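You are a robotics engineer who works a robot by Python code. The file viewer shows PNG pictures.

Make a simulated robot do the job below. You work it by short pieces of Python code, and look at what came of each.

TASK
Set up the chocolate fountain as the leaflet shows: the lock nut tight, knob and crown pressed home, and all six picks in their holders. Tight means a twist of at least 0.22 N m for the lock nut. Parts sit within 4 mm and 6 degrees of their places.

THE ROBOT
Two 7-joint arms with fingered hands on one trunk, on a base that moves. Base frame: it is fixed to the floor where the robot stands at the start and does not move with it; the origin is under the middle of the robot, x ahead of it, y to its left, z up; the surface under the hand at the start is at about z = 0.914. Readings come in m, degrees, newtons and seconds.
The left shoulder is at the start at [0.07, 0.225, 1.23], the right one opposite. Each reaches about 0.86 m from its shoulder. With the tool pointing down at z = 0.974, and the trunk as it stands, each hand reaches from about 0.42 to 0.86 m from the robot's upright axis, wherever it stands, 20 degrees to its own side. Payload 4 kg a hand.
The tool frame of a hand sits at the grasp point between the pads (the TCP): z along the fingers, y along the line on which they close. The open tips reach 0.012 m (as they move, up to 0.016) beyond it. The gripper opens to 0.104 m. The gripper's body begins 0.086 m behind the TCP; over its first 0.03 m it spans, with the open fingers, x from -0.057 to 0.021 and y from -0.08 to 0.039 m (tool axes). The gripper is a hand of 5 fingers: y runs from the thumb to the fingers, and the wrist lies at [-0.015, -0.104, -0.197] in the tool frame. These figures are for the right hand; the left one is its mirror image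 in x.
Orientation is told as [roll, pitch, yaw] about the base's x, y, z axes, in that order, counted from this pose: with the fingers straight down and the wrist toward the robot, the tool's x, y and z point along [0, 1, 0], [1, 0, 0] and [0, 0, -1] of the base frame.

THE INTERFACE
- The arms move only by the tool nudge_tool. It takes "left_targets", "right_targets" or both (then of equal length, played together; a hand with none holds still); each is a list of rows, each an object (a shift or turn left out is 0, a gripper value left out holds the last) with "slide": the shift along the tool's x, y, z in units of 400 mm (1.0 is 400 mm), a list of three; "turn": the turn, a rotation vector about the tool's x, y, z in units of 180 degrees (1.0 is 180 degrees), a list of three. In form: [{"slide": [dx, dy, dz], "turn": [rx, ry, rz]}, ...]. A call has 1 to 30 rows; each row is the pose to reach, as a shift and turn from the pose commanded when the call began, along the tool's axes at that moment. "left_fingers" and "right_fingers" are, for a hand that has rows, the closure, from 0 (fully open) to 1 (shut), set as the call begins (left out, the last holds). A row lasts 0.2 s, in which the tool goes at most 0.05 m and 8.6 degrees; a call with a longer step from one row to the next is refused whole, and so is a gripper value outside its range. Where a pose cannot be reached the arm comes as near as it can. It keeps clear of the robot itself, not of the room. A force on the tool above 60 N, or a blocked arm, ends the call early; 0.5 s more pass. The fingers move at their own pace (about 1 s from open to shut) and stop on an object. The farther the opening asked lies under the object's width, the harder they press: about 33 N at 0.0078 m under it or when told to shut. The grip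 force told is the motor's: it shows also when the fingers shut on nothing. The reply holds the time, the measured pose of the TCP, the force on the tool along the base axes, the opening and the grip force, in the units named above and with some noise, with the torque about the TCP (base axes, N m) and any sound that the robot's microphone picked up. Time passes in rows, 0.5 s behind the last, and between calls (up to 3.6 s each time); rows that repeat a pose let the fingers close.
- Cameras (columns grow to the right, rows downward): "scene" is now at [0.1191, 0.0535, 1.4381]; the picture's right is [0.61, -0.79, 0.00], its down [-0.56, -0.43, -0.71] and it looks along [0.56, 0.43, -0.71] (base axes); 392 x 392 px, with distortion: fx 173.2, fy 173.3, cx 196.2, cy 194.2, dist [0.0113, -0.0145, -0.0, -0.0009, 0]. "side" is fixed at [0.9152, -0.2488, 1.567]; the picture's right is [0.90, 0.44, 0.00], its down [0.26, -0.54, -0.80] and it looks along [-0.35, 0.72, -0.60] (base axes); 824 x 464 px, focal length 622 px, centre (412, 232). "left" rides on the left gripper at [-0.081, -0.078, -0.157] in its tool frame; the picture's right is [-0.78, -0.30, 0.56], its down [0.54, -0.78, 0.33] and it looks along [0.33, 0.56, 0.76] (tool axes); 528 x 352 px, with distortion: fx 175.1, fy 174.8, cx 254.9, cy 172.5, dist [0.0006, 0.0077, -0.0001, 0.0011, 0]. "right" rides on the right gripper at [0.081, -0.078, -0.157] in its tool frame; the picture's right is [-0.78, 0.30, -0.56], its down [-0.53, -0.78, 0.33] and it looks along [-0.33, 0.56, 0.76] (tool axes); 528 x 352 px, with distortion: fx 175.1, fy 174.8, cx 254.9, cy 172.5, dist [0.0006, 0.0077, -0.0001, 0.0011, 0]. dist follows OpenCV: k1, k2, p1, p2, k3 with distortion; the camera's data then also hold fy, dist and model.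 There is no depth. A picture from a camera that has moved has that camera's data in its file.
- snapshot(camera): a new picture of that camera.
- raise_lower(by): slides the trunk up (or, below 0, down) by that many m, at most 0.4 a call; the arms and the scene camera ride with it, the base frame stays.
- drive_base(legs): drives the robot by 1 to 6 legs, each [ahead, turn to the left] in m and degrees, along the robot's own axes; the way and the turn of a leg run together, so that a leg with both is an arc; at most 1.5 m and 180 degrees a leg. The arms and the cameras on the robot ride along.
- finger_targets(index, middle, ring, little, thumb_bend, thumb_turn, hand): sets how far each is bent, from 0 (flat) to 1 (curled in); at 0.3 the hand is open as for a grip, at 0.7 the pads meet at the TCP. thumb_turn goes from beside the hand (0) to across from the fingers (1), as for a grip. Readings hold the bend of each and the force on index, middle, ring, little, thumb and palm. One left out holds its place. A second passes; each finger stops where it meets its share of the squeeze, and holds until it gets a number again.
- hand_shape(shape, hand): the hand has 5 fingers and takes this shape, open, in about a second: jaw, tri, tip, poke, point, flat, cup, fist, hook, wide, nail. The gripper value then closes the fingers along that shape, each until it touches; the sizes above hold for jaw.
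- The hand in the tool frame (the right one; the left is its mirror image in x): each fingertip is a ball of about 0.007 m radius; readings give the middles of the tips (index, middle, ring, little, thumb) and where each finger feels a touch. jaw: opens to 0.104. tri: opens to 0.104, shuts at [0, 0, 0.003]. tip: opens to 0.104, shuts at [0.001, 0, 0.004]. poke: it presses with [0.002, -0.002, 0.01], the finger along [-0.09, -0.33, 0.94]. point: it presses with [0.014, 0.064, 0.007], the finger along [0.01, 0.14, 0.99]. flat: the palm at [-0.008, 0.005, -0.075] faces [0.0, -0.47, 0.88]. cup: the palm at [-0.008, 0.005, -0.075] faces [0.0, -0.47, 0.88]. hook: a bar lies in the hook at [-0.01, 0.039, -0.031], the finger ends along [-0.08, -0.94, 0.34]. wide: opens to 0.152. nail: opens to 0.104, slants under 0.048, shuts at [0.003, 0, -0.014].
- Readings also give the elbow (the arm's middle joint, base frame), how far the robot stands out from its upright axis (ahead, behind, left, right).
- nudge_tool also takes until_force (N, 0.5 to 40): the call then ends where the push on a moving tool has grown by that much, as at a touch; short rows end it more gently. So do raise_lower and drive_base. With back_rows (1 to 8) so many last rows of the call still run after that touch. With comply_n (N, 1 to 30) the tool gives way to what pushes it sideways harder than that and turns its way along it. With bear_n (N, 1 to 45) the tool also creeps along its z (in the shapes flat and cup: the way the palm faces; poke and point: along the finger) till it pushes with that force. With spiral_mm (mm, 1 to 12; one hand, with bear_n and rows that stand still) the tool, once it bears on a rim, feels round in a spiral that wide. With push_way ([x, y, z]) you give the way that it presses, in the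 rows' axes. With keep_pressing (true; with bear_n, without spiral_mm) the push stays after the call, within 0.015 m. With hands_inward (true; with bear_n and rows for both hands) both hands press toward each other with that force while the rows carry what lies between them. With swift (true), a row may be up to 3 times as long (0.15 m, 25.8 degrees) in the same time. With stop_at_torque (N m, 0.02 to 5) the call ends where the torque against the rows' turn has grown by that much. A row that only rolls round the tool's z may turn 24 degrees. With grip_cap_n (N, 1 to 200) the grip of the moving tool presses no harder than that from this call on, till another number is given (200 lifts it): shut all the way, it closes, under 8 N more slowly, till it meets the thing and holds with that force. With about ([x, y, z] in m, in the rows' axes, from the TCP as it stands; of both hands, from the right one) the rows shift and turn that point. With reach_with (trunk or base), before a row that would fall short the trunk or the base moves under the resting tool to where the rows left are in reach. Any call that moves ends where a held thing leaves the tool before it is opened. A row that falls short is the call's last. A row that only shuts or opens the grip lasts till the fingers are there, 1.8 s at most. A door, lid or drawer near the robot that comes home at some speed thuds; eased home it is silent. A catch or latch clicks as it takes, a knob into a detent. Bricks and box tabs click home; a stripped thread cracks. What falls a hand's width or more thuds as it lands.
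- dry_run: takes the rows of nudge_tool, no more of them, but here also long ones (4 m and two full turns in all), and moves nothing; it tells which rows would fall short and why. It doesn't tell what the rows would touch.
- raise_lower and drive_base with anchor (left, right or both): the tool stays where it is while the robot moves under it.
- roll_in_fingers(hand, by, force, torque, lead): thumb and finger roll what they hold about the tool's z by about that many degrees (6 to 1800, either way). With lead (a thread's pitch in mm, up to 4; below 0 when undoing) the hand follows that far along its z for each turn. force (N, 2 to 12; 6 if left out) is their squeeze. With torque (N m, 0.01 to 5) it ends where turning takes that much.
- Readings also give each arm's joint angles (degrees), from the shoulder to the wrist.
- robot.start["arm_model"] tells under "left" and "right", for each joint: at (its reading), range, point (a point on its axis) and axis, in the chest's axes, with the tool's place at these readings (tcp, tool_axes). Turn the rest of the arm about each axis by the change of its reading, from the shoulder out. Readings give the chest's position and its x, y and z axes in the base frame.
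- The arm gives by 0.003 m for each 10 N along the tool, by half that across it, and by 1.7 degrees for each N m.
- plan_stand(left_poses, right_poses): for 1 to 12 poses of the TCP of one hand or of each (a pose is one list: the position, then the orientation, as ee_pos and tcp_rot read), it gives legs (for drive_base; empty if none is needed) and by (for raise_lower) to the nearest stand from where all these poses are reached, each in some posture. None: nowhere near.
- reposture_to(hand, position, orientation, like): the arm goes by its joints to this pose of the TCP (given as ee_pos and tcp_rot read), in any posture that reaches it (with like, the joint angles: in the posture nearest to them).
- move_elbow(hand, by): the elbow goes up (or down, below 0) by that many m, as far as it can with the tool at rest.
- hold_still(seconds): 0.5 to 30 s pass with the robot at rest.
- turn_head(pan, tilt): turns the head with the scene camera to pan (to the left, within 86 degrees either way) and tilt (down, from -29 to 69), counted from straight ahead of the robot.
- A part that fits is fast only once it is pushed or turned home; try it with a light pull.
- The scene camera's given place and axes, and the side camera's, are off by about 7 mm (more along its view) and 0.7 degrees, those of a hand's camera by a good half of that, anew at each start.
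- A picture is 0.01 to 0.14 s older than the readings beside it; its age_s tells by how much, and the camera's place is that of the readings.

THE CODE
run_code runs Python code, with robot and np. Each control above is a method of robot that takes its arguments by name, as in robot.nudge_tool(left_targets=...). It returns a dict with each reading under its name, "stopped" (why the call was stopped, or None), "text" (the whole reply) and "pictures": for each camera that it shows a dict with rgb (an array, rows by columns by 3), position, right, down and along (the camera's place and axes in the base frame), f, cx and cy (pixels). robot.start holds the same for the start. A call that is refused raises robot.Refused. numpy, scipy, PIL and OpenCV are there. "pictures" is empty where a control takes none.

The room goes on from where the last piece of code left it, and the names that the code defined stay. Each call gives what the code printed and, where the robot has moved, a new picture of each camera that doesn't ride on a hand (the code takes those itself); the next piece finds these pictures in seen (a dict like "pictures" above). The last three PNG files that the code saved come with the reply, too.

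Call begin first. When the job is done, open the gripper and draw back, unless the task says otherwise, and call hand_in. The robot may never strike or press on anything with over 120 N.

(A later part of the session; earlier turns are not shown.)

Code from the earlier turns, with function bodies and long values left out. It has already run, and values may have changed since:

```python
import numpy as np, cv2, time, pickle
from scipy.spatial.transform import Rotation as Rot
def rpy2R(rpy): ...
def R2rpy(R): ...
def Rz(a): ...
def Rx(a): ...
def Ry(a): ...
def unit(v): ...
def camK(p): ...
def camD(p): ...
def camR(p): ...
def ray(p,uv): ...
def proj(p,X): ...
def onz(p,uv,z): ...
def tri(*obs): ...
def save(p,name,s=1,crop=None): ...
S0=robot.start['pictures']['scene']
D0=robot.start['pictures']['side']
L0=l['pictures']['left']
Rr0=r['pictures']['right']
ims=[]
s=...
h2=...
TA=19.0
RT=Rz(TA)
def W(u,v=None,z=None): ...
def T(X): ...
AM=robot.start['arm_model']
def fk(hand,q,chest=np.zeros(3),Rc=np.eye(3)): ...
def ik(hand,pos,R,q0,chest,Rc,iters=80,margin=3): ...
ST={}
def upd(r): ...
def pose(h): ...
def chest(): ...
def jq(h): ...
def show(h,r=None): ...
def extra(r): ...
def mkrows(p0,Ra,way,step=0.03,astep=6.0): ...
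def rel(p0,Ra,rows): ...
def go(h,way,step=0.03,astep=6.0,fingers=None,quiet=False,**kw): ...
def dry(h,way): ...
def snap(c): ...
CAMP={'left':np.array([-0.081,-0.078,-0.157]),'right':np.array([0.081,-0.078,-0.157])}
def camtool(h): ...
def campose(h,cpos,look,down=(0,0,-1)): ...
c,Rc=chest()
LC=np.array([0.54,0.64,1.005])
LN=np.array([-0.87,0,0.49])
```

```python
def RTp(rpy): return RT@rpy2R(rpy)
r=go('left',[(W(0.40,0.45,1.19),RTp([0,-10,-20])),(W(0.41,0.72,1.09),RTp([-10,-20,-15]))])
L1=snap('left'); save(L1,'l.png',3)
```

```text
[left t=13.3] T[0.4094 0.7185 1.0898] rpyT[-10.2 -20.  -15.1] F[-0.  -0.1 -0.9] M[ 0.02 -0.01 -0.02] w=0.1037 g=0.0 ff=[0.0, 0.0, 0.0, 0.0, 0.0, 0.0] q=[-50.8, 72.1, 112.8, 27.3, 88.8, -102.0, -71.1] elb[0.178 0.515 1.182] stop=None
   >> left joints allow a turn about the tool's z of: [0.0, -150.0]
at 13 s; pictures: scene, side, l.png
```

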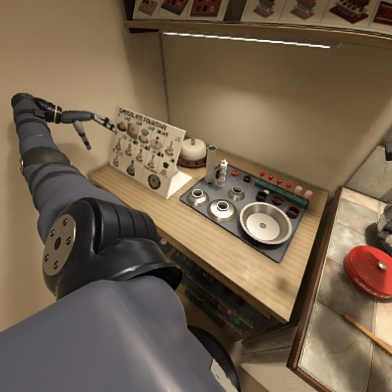

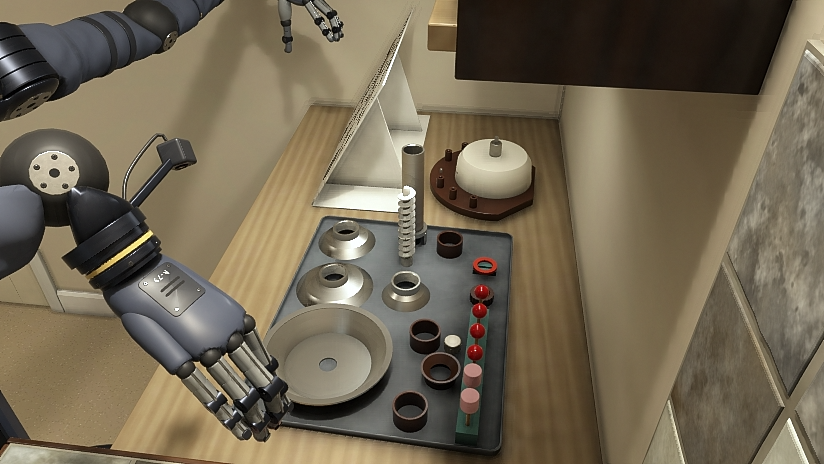

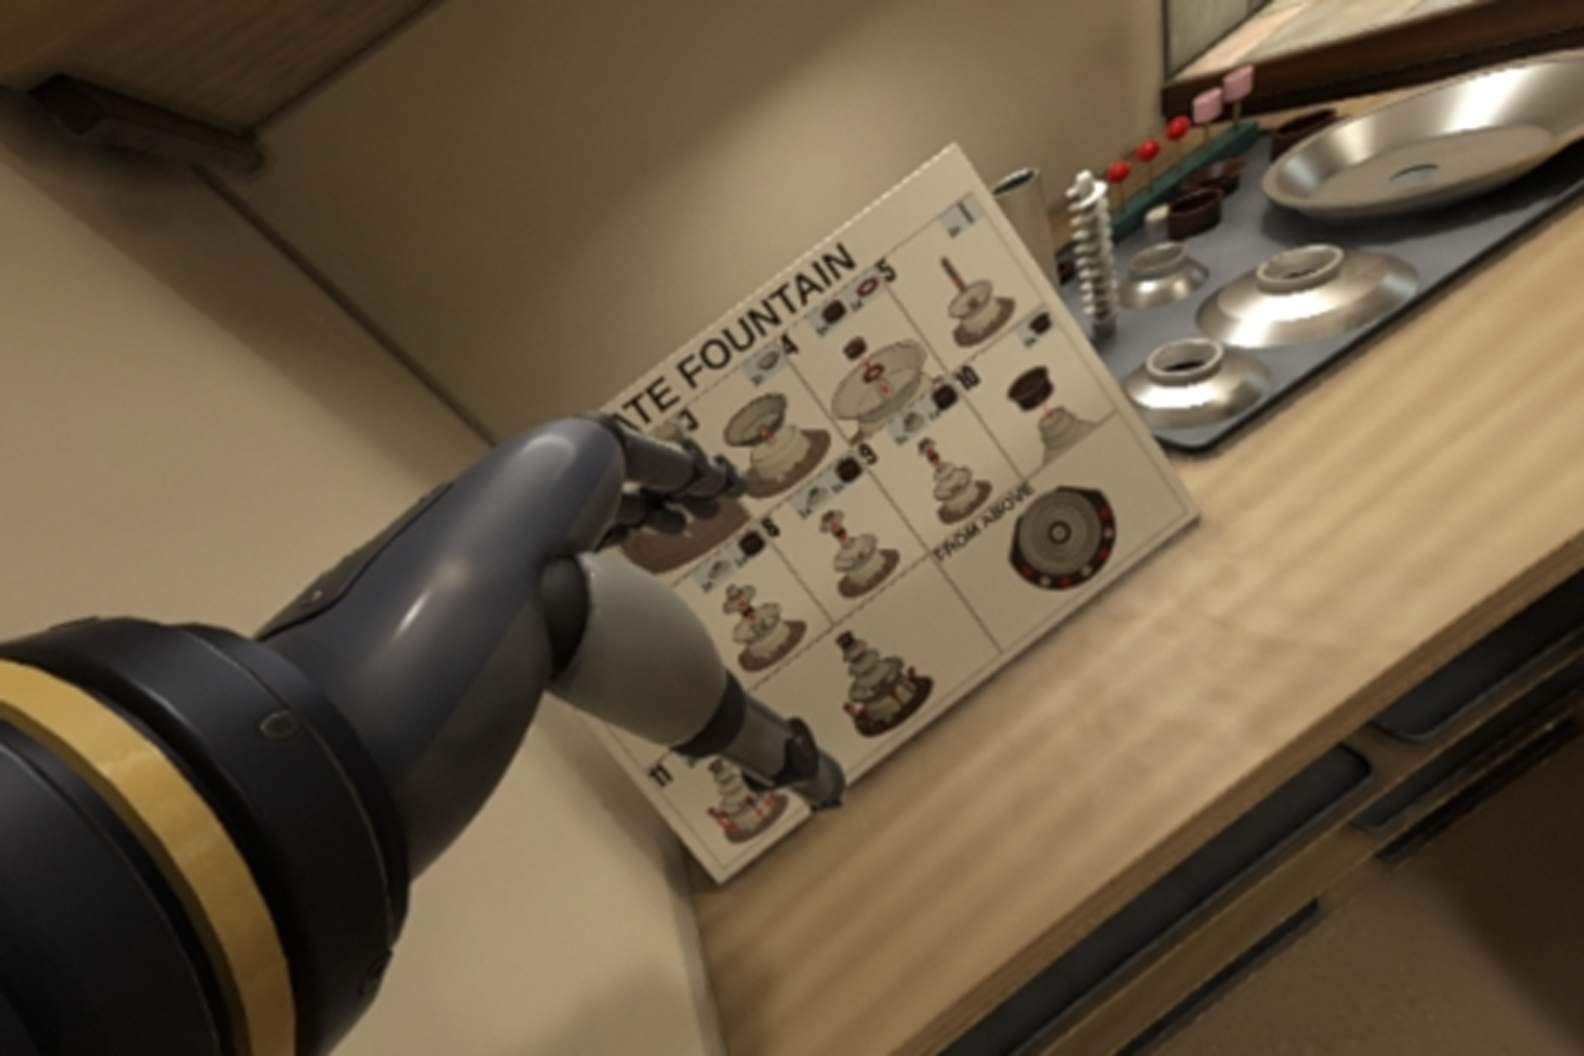

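```python
S2=seen['scene']
cTR,e1=tri((L1,(956/3,143/3)),(S0,(379/3,404/3)),(D0,(383,84)))
cBR,e2=tri((L1,(1200/3,518/3)),(S0,(367/3,630/3)),(D0,(313,205)),(L0,(620/2,543/2)))
cBL=onz(L1,(720/3,882/3),cBR[2])
print(T(cTR),e1,T(cBR),e2,T(cBL))
ex=unit(cBR-cBL); ey=cBR-cTR; ey=unit(ey-ex*(ex@ey)); LW=np.linalg.norm(cBR-cBL); LH=np.linalg.norm(cBR-cTR); cTL=cTR-ex*LW
ln=np.cross(ey,ex); print(LW,LH,T(ln))
def rect(p,x0,y0,x1,y1,s=4000):
    xs,ys=np.meshgrid(np.arange(x0,x1,1/s),np.arange(y0,y1,1/s))
    X=cTL+xs[...,None]*ex+ys[...,None]*ey
    uv=proj(p,X.reshape(-1,3)).reshape(xs.shape+(2,)).astype(np.float32)
    return cv2.remap(p['rgb'],uv[...,0],uv[...,1],cv2.INTER_CUBIC)
save(rect(L1,-0.01,-0.01,LW+0.01,LH+0.01,3500),'a.png')
```

```text
[0.6163 0.4488 1.1335] [0.0073 0.0087 0.0034] [0.4654 0.4536 0.8697] [0.006  0.0102 0.0016 0.0047] [0.4625 0.8699 0.8697]
0.4163459364675181 0.30398602411560893 [-0.8681 -0.006   0.4963]
at 13 s; pictures: a.png
```

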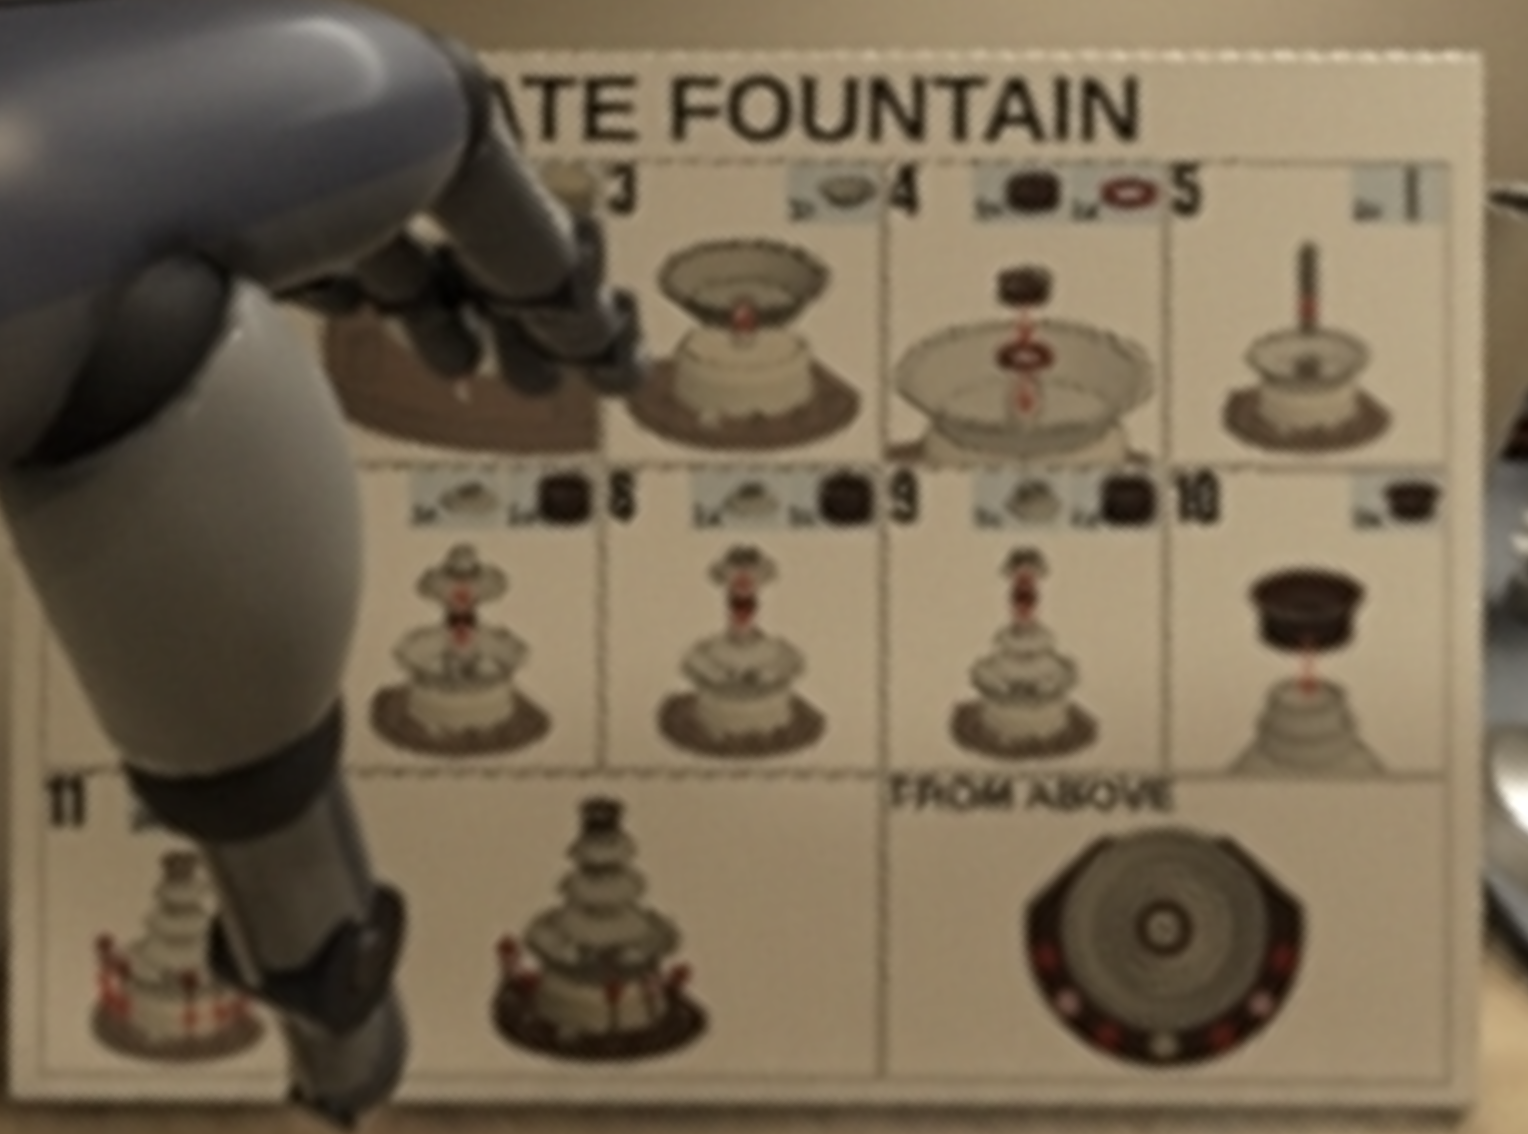

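```python
h3=r'''
def sd_box(P,lo,hi):
    c=(np.array(lo)+hi)/2; h=(np.array(hi)-lo)/2; q=np.abs(P-c)-h
    return np.linalg.norm(np.maximum(q,0),axis=-1)+np.minimum(q.max(-1),0)
def sd_cyl(P,c,r,z0,z1):
    q=np.stack([np.hypot(P[...,0]-c[0],P[...,1]-c[1])-r,np.abs(P[...,2]-(z0+z1)/2)-(z1-z0)/2],-1)
    return np.linalg.norm(np.maximum(q,0),axis=-1)+np.minimum(q.max(-1),0)
def sd_poly(Q,V):
    V=np.array(V); d=np.full(Q.shape[:-1],1e9); ins=np.ones(Q.shape[:-1],bool)
    for i in range(len(V)):
        a=V[i]; e=V[(i+1)%len(V)]-a; w=Q-a
        t=np.clip(w@e/(e@e),0,1); d=np.minimum(d,np.linalg.norm(w-t[...,None]*e,axis=-1))
        ins&=(e[0]*w[...,1]-e[1]*w[...,0])>=0
    return np.where(ins,-d,d)
def sd_prism(P,V,v0,v1):
    q=np.stack([sd_poly(P[...,[0,2]],V),np.abs(P[...,1]-(v0+v1)/2)-(v1-v0)/2],-1)
    return np.linalg.norm(np.maximum(q,0),axis=-1)+np.minimum(q.max(-1),0)
ENV={'table':lambda P:sd_box(P,[0.345,-0.12,0],[1.2,0.92,0.87]),
 'back':lambda P:0.97-P[...,0],'lwall':lambda P:0.925-P[...,1],
 'shelf':lambda P:sd_box(P,[0.74,-0.125,1.39],[1.2,0.92,2.2]),
 'counter':lambda P:sd_box(P,[0.25,-1.5,0],[1.2,-0.13,0.92]),
 'cstuff':lambda P:sd_box(P,[0.45,-1.5,0],[1.2,-0.15,1.03]),
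 'leaflet':lambda P:sd_prism(P,[(0.462,0.87),(0.645,0.87),(0.619,1.137),(0.613,1.137)],0.445,0.872),
 'tube':lambda P:sd_cyl(P,(0.677,0.355),0.022,0.87,1.07),
 'auger':lambda P:sd_cyl(P,(0.673,0.295),0.018,0.87,1.03),
 'base':lambda P:sd_cyl(P,(0.815,0.555),0.125,0.87,0.92),
 'dome':lambda P:sd_cyl(P,(0.815,0.555),0.08,0.87,0.99),
 'tray':lambda P:sd_box(P,[0.48,-0.07,0.8],[0.86,0.41,0.95])}
def seg(a,b,ra,rb,n):
    t=np.linspace(0,1,n)[:,None]; return np.hstack([np.array(a)*(1-t)+np.array(b)*t,ra*(1-t)+rb*t])
def handS(h,kind='jaw'):
    S=[seg([-0.015,-0.104,-0.197],[-0.015,-0.065,-0.145],0.05,0.042,3),seg([-0.015,-0.05,-0.125],[-0.015,-0.03,-0.105],0.038,0.035,2),
       seg([0.081,-0.078,-0.157],[0.03,-0.08,-0.165],0.027,0.015,3),seg([0.075,-0.10,-0.185],[0.04,-0.11,-0.2],0.012,0.012,2),
       seg([0.006,0.015,-0.075],[-0.04,0.015,-0.08],0.02,0.02,3),seg([0.006,-0.01,-0.095],[-0.035,-0.01,-0.1],0.024,0.024,3)]
    if kind=='jaw':
        for x in (0.008,-0.011,-0.028,-0.044): S.append(seg([x,0.03,-0.06],[x,0.062,-0.03],0.012,0.011,3)); S.append(seg([x,0.062,-0.03],[x,0.059,0.003 if x>-0.04 else -0.019],0.011,0.008,3))
        S.append(seg([0,-0.035,-0.09],[0,-0.06,0.002],0.02,0.008,6))
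    elif kind=='fist':
        for x in (0.012,-0.014,-0.042): S.append(seg([x,0.025,-0.06],[x,0.02,-0.027],0.016,0.016,3)); S.append(seg([x,-0.03,-0.07],[x,-0.02,-0.03],0.018,0.016,3))
    S=np.vstack(S)
    if h=='left': S[:,0]*=-1
    return S
def clear(P,rad,skip=()):
    best=(9,None,None)
    for n,f in ENV.items():
        if n in skip: continue
        d=f(P)-rad; i=d.argmin()
        if d[i]<best[0]: best=(round(float(d[i]),4),n,int(i))
    return best
def hclear(h,p,R,kind='jaw',skip=()):
    S=handS(h,kind) if isinstance(kind,str) else kind
    return clear(T(S[:,:3]@R.T+p),S[:,3],skip)
def aclear(h,q,c,Rc,skip=()):
    p,R,pts,_=fk(h,q,c,Rc)
    S=np.vstack([seg(pts[1],pts[3],0.07,0.06,6),seg(pts[3],pts[4],0.06,0.058,3),seg(pts[4],pts[5],0.058,0.05,7)])
    return clear(T(S[:,:3]),S[:,3],skip)
'''
open('h3.py','w').write(h3); exec(h3)
r=go('left',(W(0.38,0.55,1.12),None))
r=upd(robot.hand_shape(shape='fist',hand='left')); show('left')
L2=snap('left'); save(L2,'l.png',2)
print(hclear('left',*pose('left'),'fist'),aclear('left',jq('left'),*chest()))
```

```text
[left t=14.9] T[0.3794 0.5496 1.12  ] rpyT[-10.  -19.8 -15.1] F[0.5 0.5 0. ] M[ 0.02 -0.06 -0.01] w=0.1037 g=0.0 ff=[0.1, 0.0, 0.0, 0.0, 0.0, 0.0] q=[-39.6, 43.6, 101.5, 95.4, 99.3, -99.0, -31.6] elb[0.079 0.464 1.058] stop=None
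   >> left joints allow a turn about the tool's z of: [60.0, -110.0]
[left t=16.5] T[0.3779 0.5509 1.1193] rpyT[-10.1 -20.  -15.1] F[ 0.3  0.4 -0.8] M[-0.   -0.04 -0.05] w=0.0 g=0.1 ff=[0.0, 0.0, 0.0, 0.0, 0.1, 0.1] q=[-39.6, 43.7, 101.5, 95.1, 99.4, -99.0, -31.7] elb[0.08  0.468 1.06 ] stop=None
(0.1714, 'leaflet', 30) (0.2337, 'lwall', 15)
at 16 s; pictures: scene, side, l.png
```

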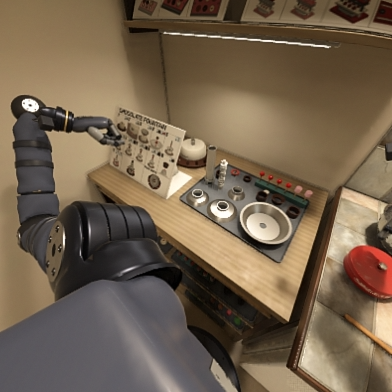

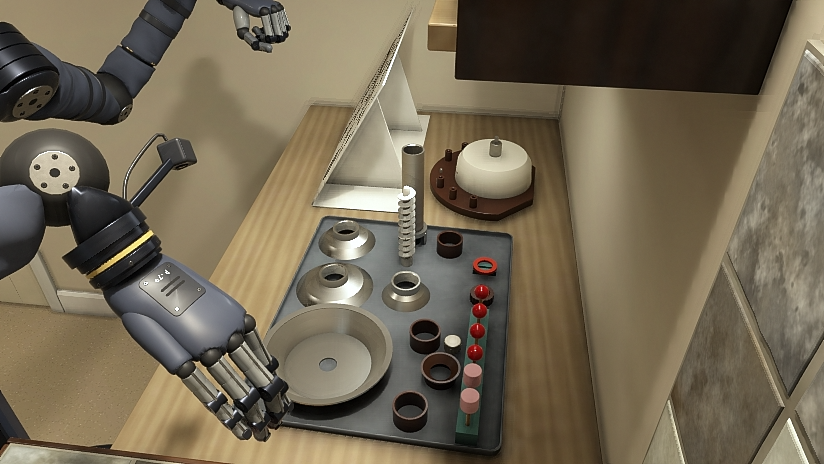

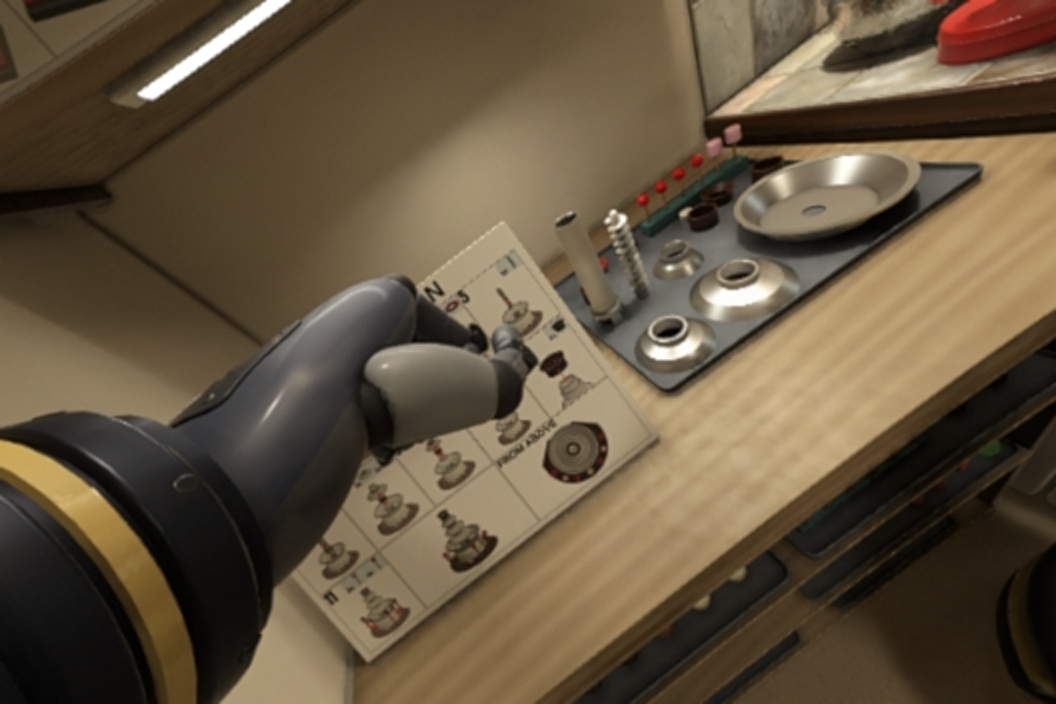

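```python
occ=np.zeros((352,528),np.uint8)
cv2.fillPoly(occ,[(np.array([(0,420),(170,410),(240,340),(400,265),(520,320),(545,370),(520,425),(400,470),(290,585),(240,704),(0,704)])/2).astype(np.int32)],1)
CT={h:camtool(h) for h in('left','right')}
def fakecam(h,p,R):
    M=R@CT[h]; return dict(position=p+R@CAMP[h],right=M[:,0],down=M[:,1],along=M[:,2],f=175.1,fy=174.8,cx=254.9,cy=172.5)
def pin(cam,X):
    Xc=(X-cam['position'])@np.array([cam['right'],cam['down'],cam['along']]).T
    return Xc[:,:2]/np.maximum(Xc[:,2:],1e-3)*175+[254.9,172.5]
def viewscore(p,R,box):
    gx,gy=np.meshgrid(np.linspace(box[0],box[2],4),np.linspace(box[1],box[3],4))
    X=cTL+gx.reshape(-1,1)*ex+gy.reshape(-1,1)*ey
    cam=fakecam('left',p,R); uv=pin(cam,X)
    out=np.maximum(0,np.maximum(np.abs(uv[:,0]-264)-255,np.abs(uv[:,1]-176)-168)).sum()
    if out>0: return -out
    oc=occ[uv[:,1].astype(int),uv[:,0].astype(int)].sum()
    if oc: return -oc*0.1
    J=np.stack([pin(cam,X+1e-3*ex)-uv,pin(cam,X+1e-3*ey)-uv],-1)
    return np.linalg.svd(J,compute_uv=False)[:,1].min()
rng=np.random.default_rng(0)
def findview(box,n=2500):
    c,Rc=chest(); p,R=pose('left'); q=jq('left')
    p=cTL+(box[0]+box[2])/2*ex+(box[1]+box[3])/2*ey+ln*0.16+W(0,0,0.05); q,_=ik('left',p,R,q,c,Rc); p,R,_,_=fk('left',q,c,Rc)
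    rg=np.array(AM['left']['range'])
    best=viewscore(p,R,box)
    for i in range(n):
        q2=np.clip(q+rng.normal(size=7)*rng.choice([1,3,8]),rg[:,0]+12,rg[:,1]-12)
        p2,R2,_,_=fk('left',q2,c,Rc); s=viewscore(p2,R2,box)
        if s>best and hclear('left',p2,R2,'fist')[0]>0.035 and aclear('left',q2,c,Rc)[0]>0.05: best,q,p,R=s,q2,p2,R2
    return best,q,p,R
boxes={'12':(0.005,0.03,0.17,0.125),'34':(0.165,0.03,0.33,0.125),'5_10':(0.32,0.03,0.41,0.215),'67':(0.005,0.12,0.17,0.215),'89':(0.165,0.12,0.33,0.215),'11':(0.005,0.21,0.21,0.30),'top':(0.25,0.21,0.40,0.30)}
views={}
for k,b in boxes.items():
    views[k]=findview(b); s,q,p,R=views[k]; print(k,round(s,2),q.round(),T(p),R2rpy(RT.T@R).round())
```

```text
code9:17: RuntimeWarning: overflow encountered in scalar negative
  if oc: return -oc*0.1
12 1.8446744073709553e+18 [ -63.   80.  144.   27.   71. -103.  -65.] [0.4316 0.7314 1.1795] [ -6. -21. -12.]
34 1.8446744073709553e+18 [ -45.   64.  108.   69.   96. -101.  -36.] [0.4377 0.6164 1.1956] [-10. -20. -15.]
5_10 1.8446744073709553e+18 [-39.  47.  99. 104.  99. -95. -19.] [0.4162 0.4987 1.1566] [-10. -20. -15.]
67 1.8446744073709553e+18 [ -63.   77.  144.   18.   69. -104.  -77.] [0.3889 0.7454 1.1128] [ -7. -20. -13.]
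89 1.8446744073709553e+18 [ -42.   52.  103.   76.   97. -100.  -42.] [0.3931 0.6159 1.1175] [-10. -20. -15.]
11 1.8446744073709553e+18 [ -63.   74.  143.    7.   67. -104.  -89.] [0.3475 0.7435 1.0424] [ -9. -20. -14.]
top 1.8446744073709553e+18 [-37.  32.  97.  99.  98. -97. -40.] [0.3502 0.5383 1.0416] [-10. -20. -15.]
at 16 s; pictures: none, as the robot has not moved
```

```python
occ=occ.astype(float)
for k,b in boxes.items():
    views[k]=findview(b,4000); s,q,p,R=views[k]; print(k,round(s,2),q.round(),T(p),R2rpy(RT.T@R).round())
```

```text
12 0.92 [ -16.   79.   71.   46.   90.  -78. -125.] [0.6128 0.7097 1.1856] [ 59.   5. -62.]
34 1.13 [ -8.  81.  45.  64.  88. -72. -83.] [0.6677 0.5836 1.1716] [ 40.   1. -54.]
5_10 0.88 [-34.  40.  78.  96.  69. -53. -17.] [0.5131 0.6342 1.0457] [ -3. -31.  16.]
67 0.91 [ -54.   94.   97.   21.   98.  -81. -114.] [0.6097 0.7147 1.1755] [ 39.  -3. -53.]
89 0.93 [-53.  72.  87.  80.  97. -68. -76.] [0.6079 0.5694 1.1726] [ 40.  -5. -53.]
11 0.65 [-25.  48. 115.  16.  60. -99. -77.] [0.2808 0.6366 0.7912] [-38. -12.  10.]
top 0.97 [-39.  47.  79.  92.  93. -60. -95.] [0.5369 0.6106 1.0808] [ 52.  -9. -52.]
at 16 s; pictures: none, as the robot has not moved
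```

```python
h4=r'''
def sim(h,way,kind='jaw',skip=(),askip=(),start=None):
    if isinstance(way,tuple): way=[way]
    p0,Ra=pose(h); q=jq(h)
    if start is not None: p0,Ra,q=start
    c,Rc=chest()
    way=[(np.array(p0 if p is None else p,float),Ra if R is None else R) for p,R in way]
    hc=(9,);ac=(9,);em=0
    for p,R in mkrows(p0,Ra,way,0.015,4):
        q,e=ik(h,p,R,q,c,Rc); em=max(em,e)
        hc=min(hc,hclear(h,p,R,kind,skip)); ac=min(ac,aclear(h,q,c,Rc,askip))
    return hc,ac,round(em,4),q.round()
def gs(h,way,kind='jaw',hmin=0.015,amin=0.03,skip=(),askip=(),**kw):
    s=sim(h,way,kind,skip,askip)
    if s[0][0]<hmin or s[1][0]<amin or s[2]>0.003:
        print('NOT MOVED',s); raise RuntimeError('unsafe path')
    r=go(h,way,**kw)
    if not kw.get('quiet'): print('   sim',s,'now arm',aclear(h,jq(h),*chest()))
    return r
'''
open('h4.py','w').write(h4); exec(h4)
LV={}
def look(k):
    s,q,p,R=views[k]; p0,Ra=pose('left')
    gs('left',[(p0+ln*0.03,Ra),(p+ln*0.04,R),(p,R)],'fist')
    robot.hold_still(seconds=0.5)
    LV[k]=[snap('left') for i in range(4)]
def shown(k,name,m=0.012,s=6000):
    b=boxes[k]; p=dict(LV[k][0]); p['rgb']=np.mean([x['rgb'] for x in LV[k]],0).astype(np.float32)
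    im=rect(p,b[0]-m,b[1]-m,b[2]+m,b[3]+m,s)
    g=cv2.GaussianBlur(im,(0,0),6); im=im+1.0*(im-g)
    im=np.clip(im/np.percentile(im,95,axis=(0,1))*235,0,255).astype(np.uint8); save(im,name)
look('89'); shown('89','a.png'); look('34'); shown('34','b.png'); save(LV['34'][0],'c.png',2)
```

```text
[left t=19.6] T[0.6128 0.5706 1.1722] rpyT[ 39.6  -5.  -52.8] F[-0.9  0.2  0. ] M[0.01 0.01 0.  ] w=0.0 g=0.1 ff=[0.0, 0.0, 0.0, 0.0, 0.0, 0.0] q=[-38.5, 72.3, 77.9, 79.3, 91.3, -72.7, -76.0] elb[0.2   0.508 1.162] stop=None
   >> left joints allow a turn about the tool's z of: [120.0, -170.0]
   sim ((0.0366, 'leaflet', 18), (0.2013, 'leaflet', 15), np.float64(0.0), array([-39.,  72.,  79.,  80.,  91., -73., -76.])) now arm (0.1981, 'leaflet', 15)
[left t=21.7] T[0.6662 0.5836 1.1728] rpyT[ 40.1   0.1 -53.7] F[-0.5 -0.6  0.3] M[-0.03  0.01  0.06] w=0.0 g=0.1 ff=[0.0, 0.0, 0.1, 0.0, 0.0, 0.0] q=[-42.3, 84.1, 71.5, 64.2, 96.5, -67.2, -83.0] elb[0.242 0.503 1.213] stop=None
   >> left joints allow a turn about the tool's z of: [100.0, -220.0]
   sim ((0.0359, 'leaflet', 21), (0.1699, 'leaflet', 15), np.float64(0.0), array([-42.,  84.,  71.,  64.,  97., -67., -83.])) now arm (0.171, 'leaflet', 15)
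at 22 s; pictures: scene, side, a.png, b.png, c.png
```

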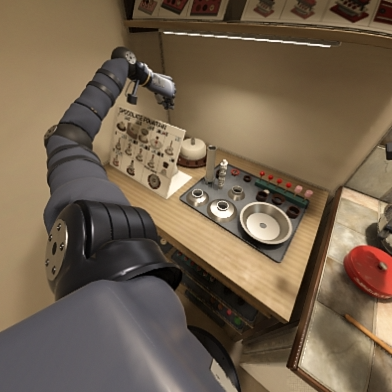

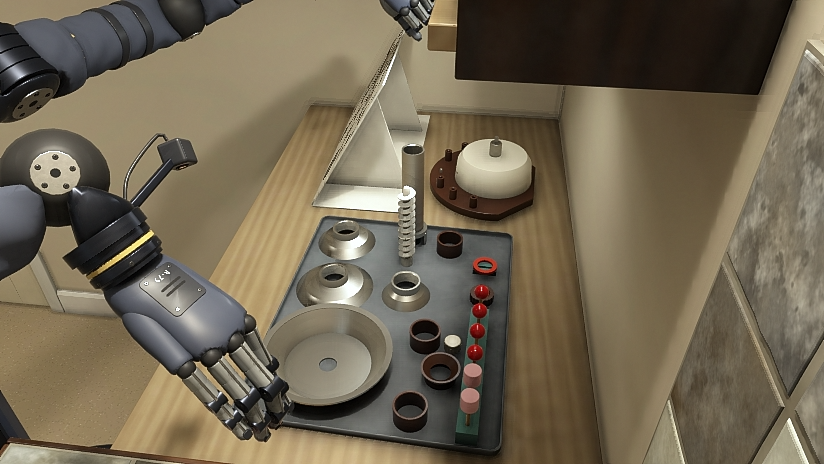

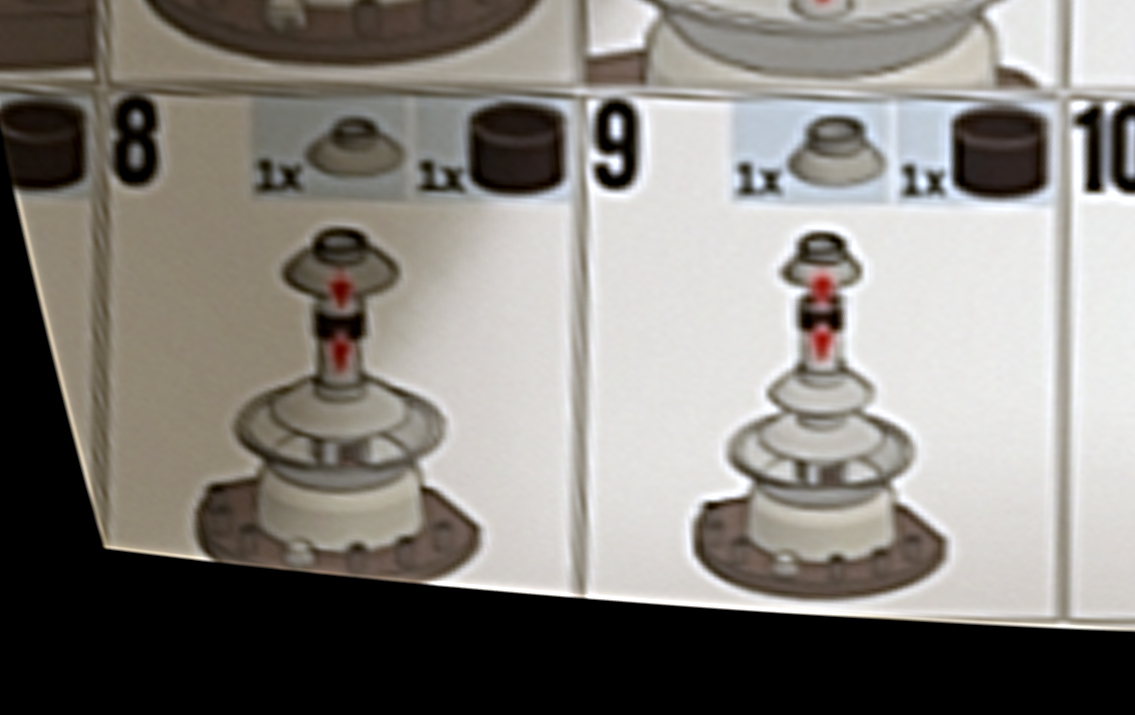

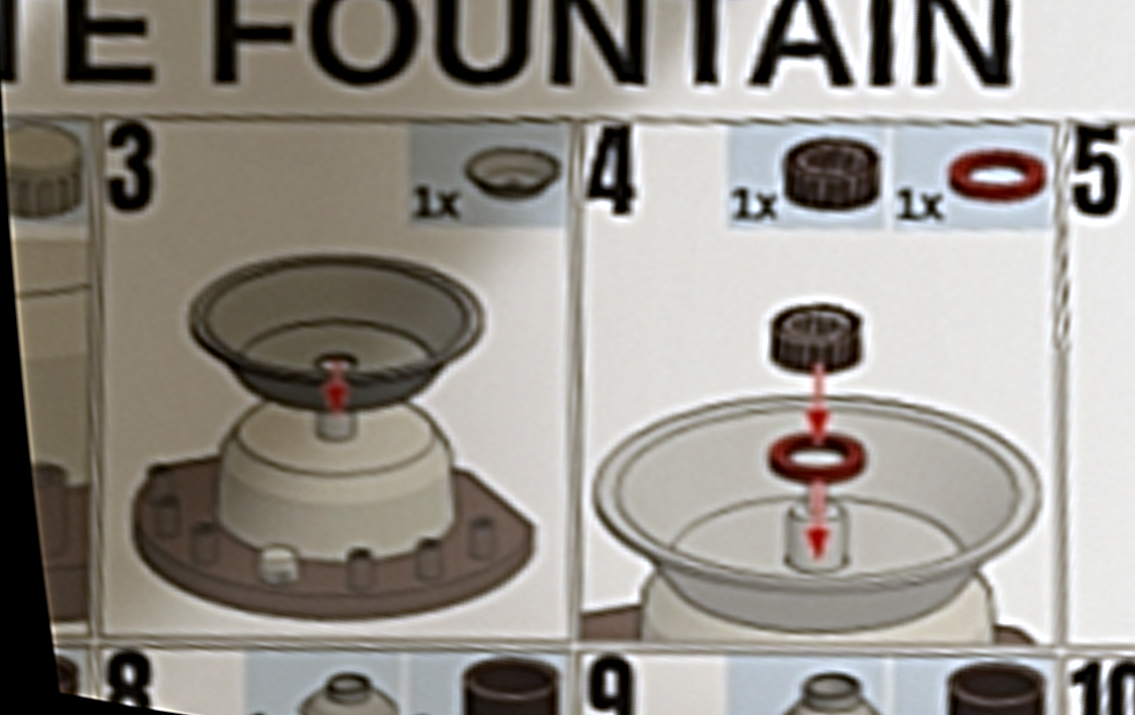

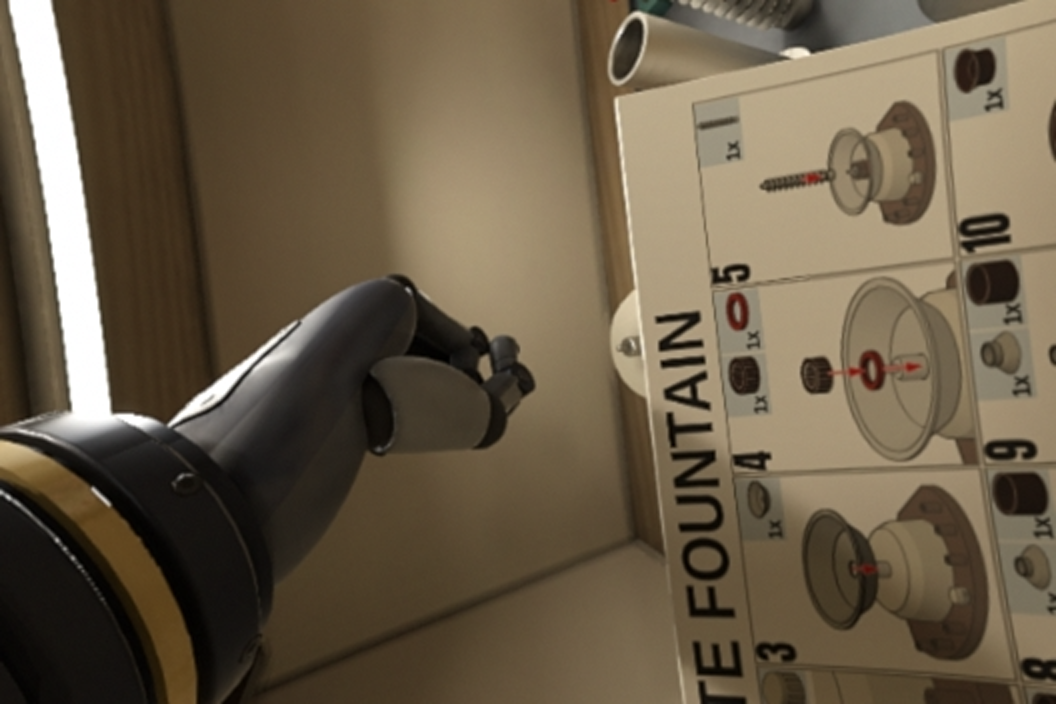

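```python
LV['5']=LV['34']; boxes['5']=(0.32,0.03,0.41,0.125); shown('5','c.png',s=8000)
look('67'); shown('67','a.png'); 
LV['12']=LV['67']; shown('12','b.png')
```

```text
[left t=24.4] T[0.6071 0.7153 1.1752] rpyT[ 39.7  -2.2 -53.3] F[-0.9 -0.7  0. ] M[ 0.01 -0.03 -0.01] w=0.0 g=0.0 ff=[0.0, 0.0, 0.0, 0.1, 0.1, 0.0] q=[-39.3, 94.6, 77.4, 20.1, 103.0, -81.0, -115.1] elb[0.277 0.49  1.26 ] stop=None
   >> left joints allow a turn about the tool's z of: [0.0, -230.0]
   sim ((0.0382, 'leaflet', 18), (0.1392, 'lwall', 15), np.float64(0.0001), array([ -43.,   95.,   81.,   18.,  104.,  -81., -116.])) now arm (0.1391, 'lwall', 15)
at 25 s; pictures: scene, side, c.png, a.png, b.png
```

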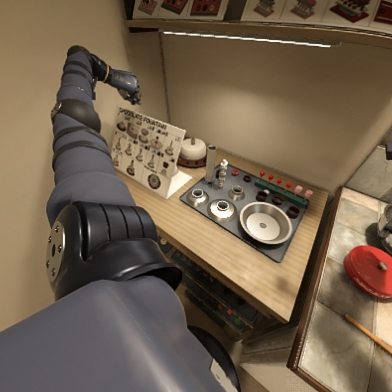

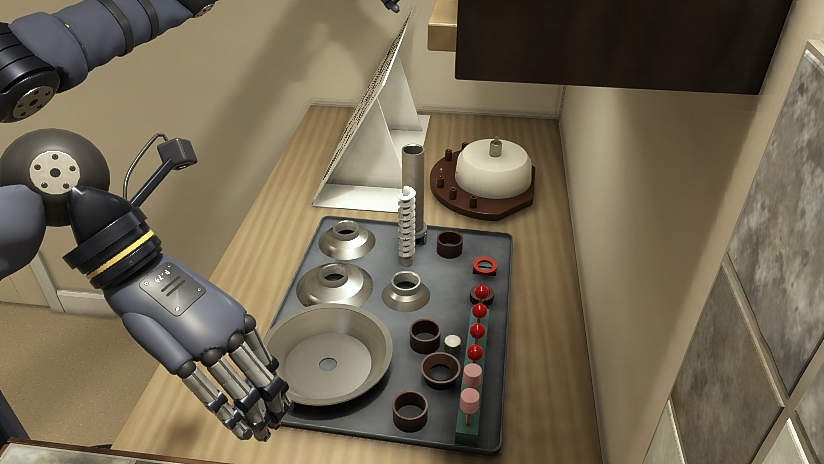

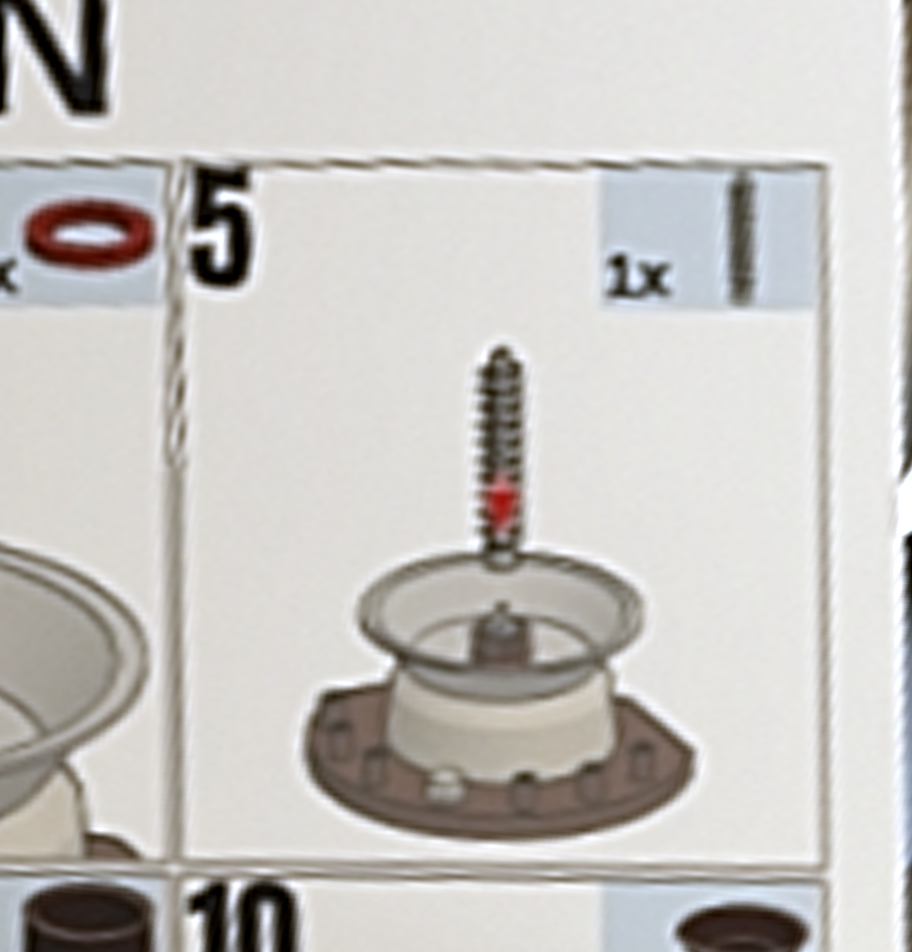

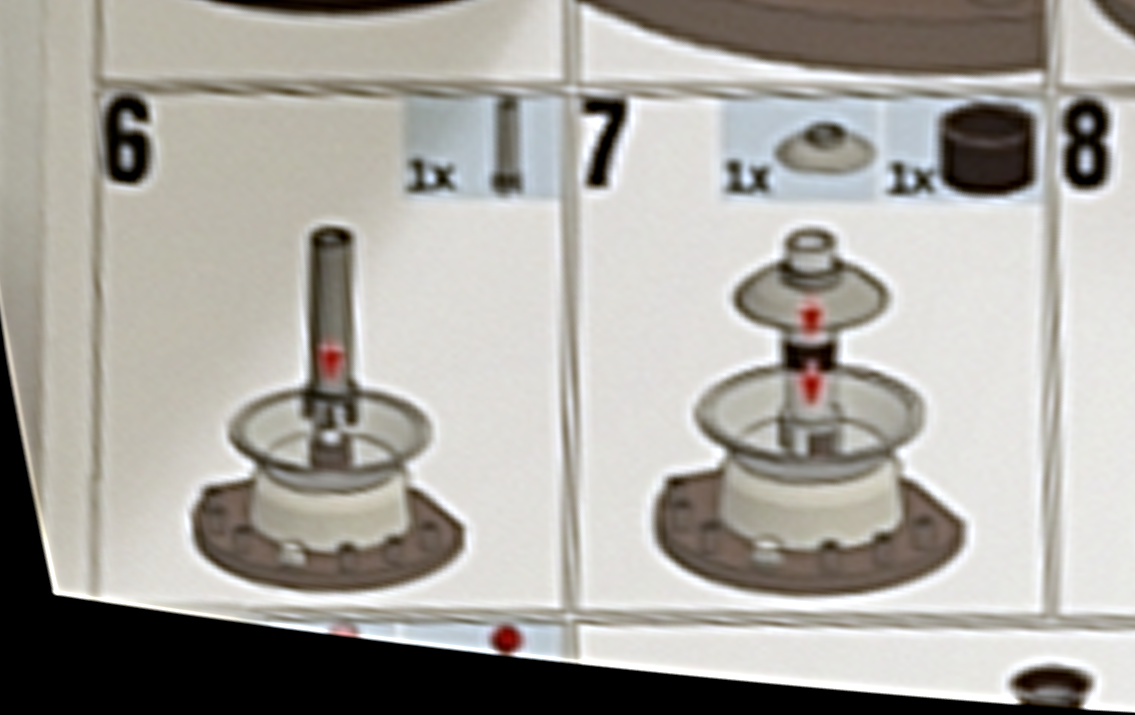

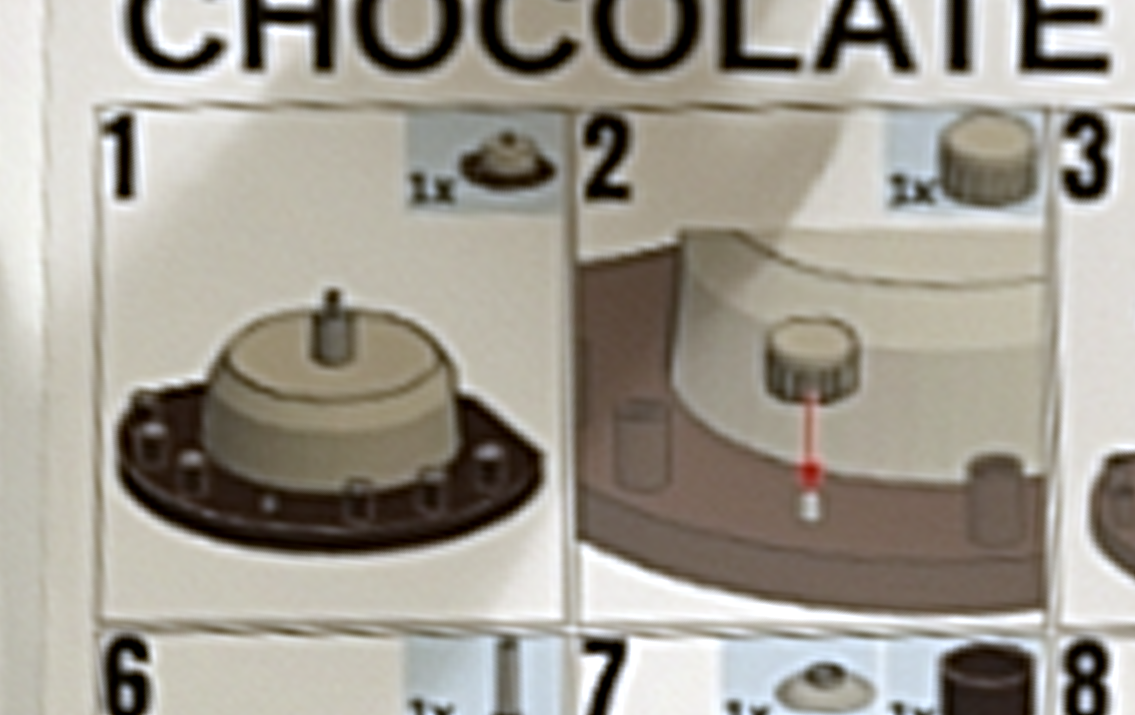

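```python
Rv=views['top'][3]
views['11']=(0,None,W(0.53,0.72,1.075),RTp([48,-8,-52]))
print(hclear('left',views['11'][2],views['11'][3],'fist'))
look('11'); shown('11','a.png')
look('top'); boxes['top']=(0.23,0.13,0.41,0.30); shown('top','b.png',s=5500)
```

```text
(0.0387, 'leaflet', 30)
[left t=27.0] T[0.5348 0.7199 1.0747] rpyT[ 47.8  -7.9 -51.7] F[ 0.2 -0.3  0. ] M[0.03 0.01 0.  ] w=0.0 g=0.1 ff=[0.0, 0.0, 0.1, 0.1, 0.0, 0.1] q=[-26.7, 61.5, 83.1, 56.7, 89.9, -77.5, -112.6] elb[0.174 0.492 1.106] stop=None
   >> left joints allow a turn about the tool's z of: [90.0, -320.0]
   sim ((0.0387, 'leaflet', 30), (0.1395, 'lwall', 15), np.float64(0.0), array([ -22.,   61.,   84.,   57.,   85.,  -80., -113.])) now arm (0.143, 'lwall', 15)
[left t=29.4] T[0.535  0.6094 1.0837] rpyT[ 52.3  -9.6 -51.8] F[1.2 0.  0.5] M[-0.01  0.    0.  ] w=0.0 g=0.0 ff=[0.0, 0.0, 0.1, 0.0, 0.0, 0.0] q=[-26.9, 45.7, 79.2, 92.0, 85.1, -69.8, -94.3] elb[0.131 0.457 1.036] stop=None
   >> left joints allow a turn about the tool's z of: [130.0, -360.0]
   sim ((0.0372, 'leaflet', 18), (0.1428, 'lwall', 15), np.float64(0.0), array([-26.,  46.,  79.,  91.,  84., -71., -95.])) now arm (0.1967, 'table', 8)
at 30 s; pictures: scene, side, a.png, b.png
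```

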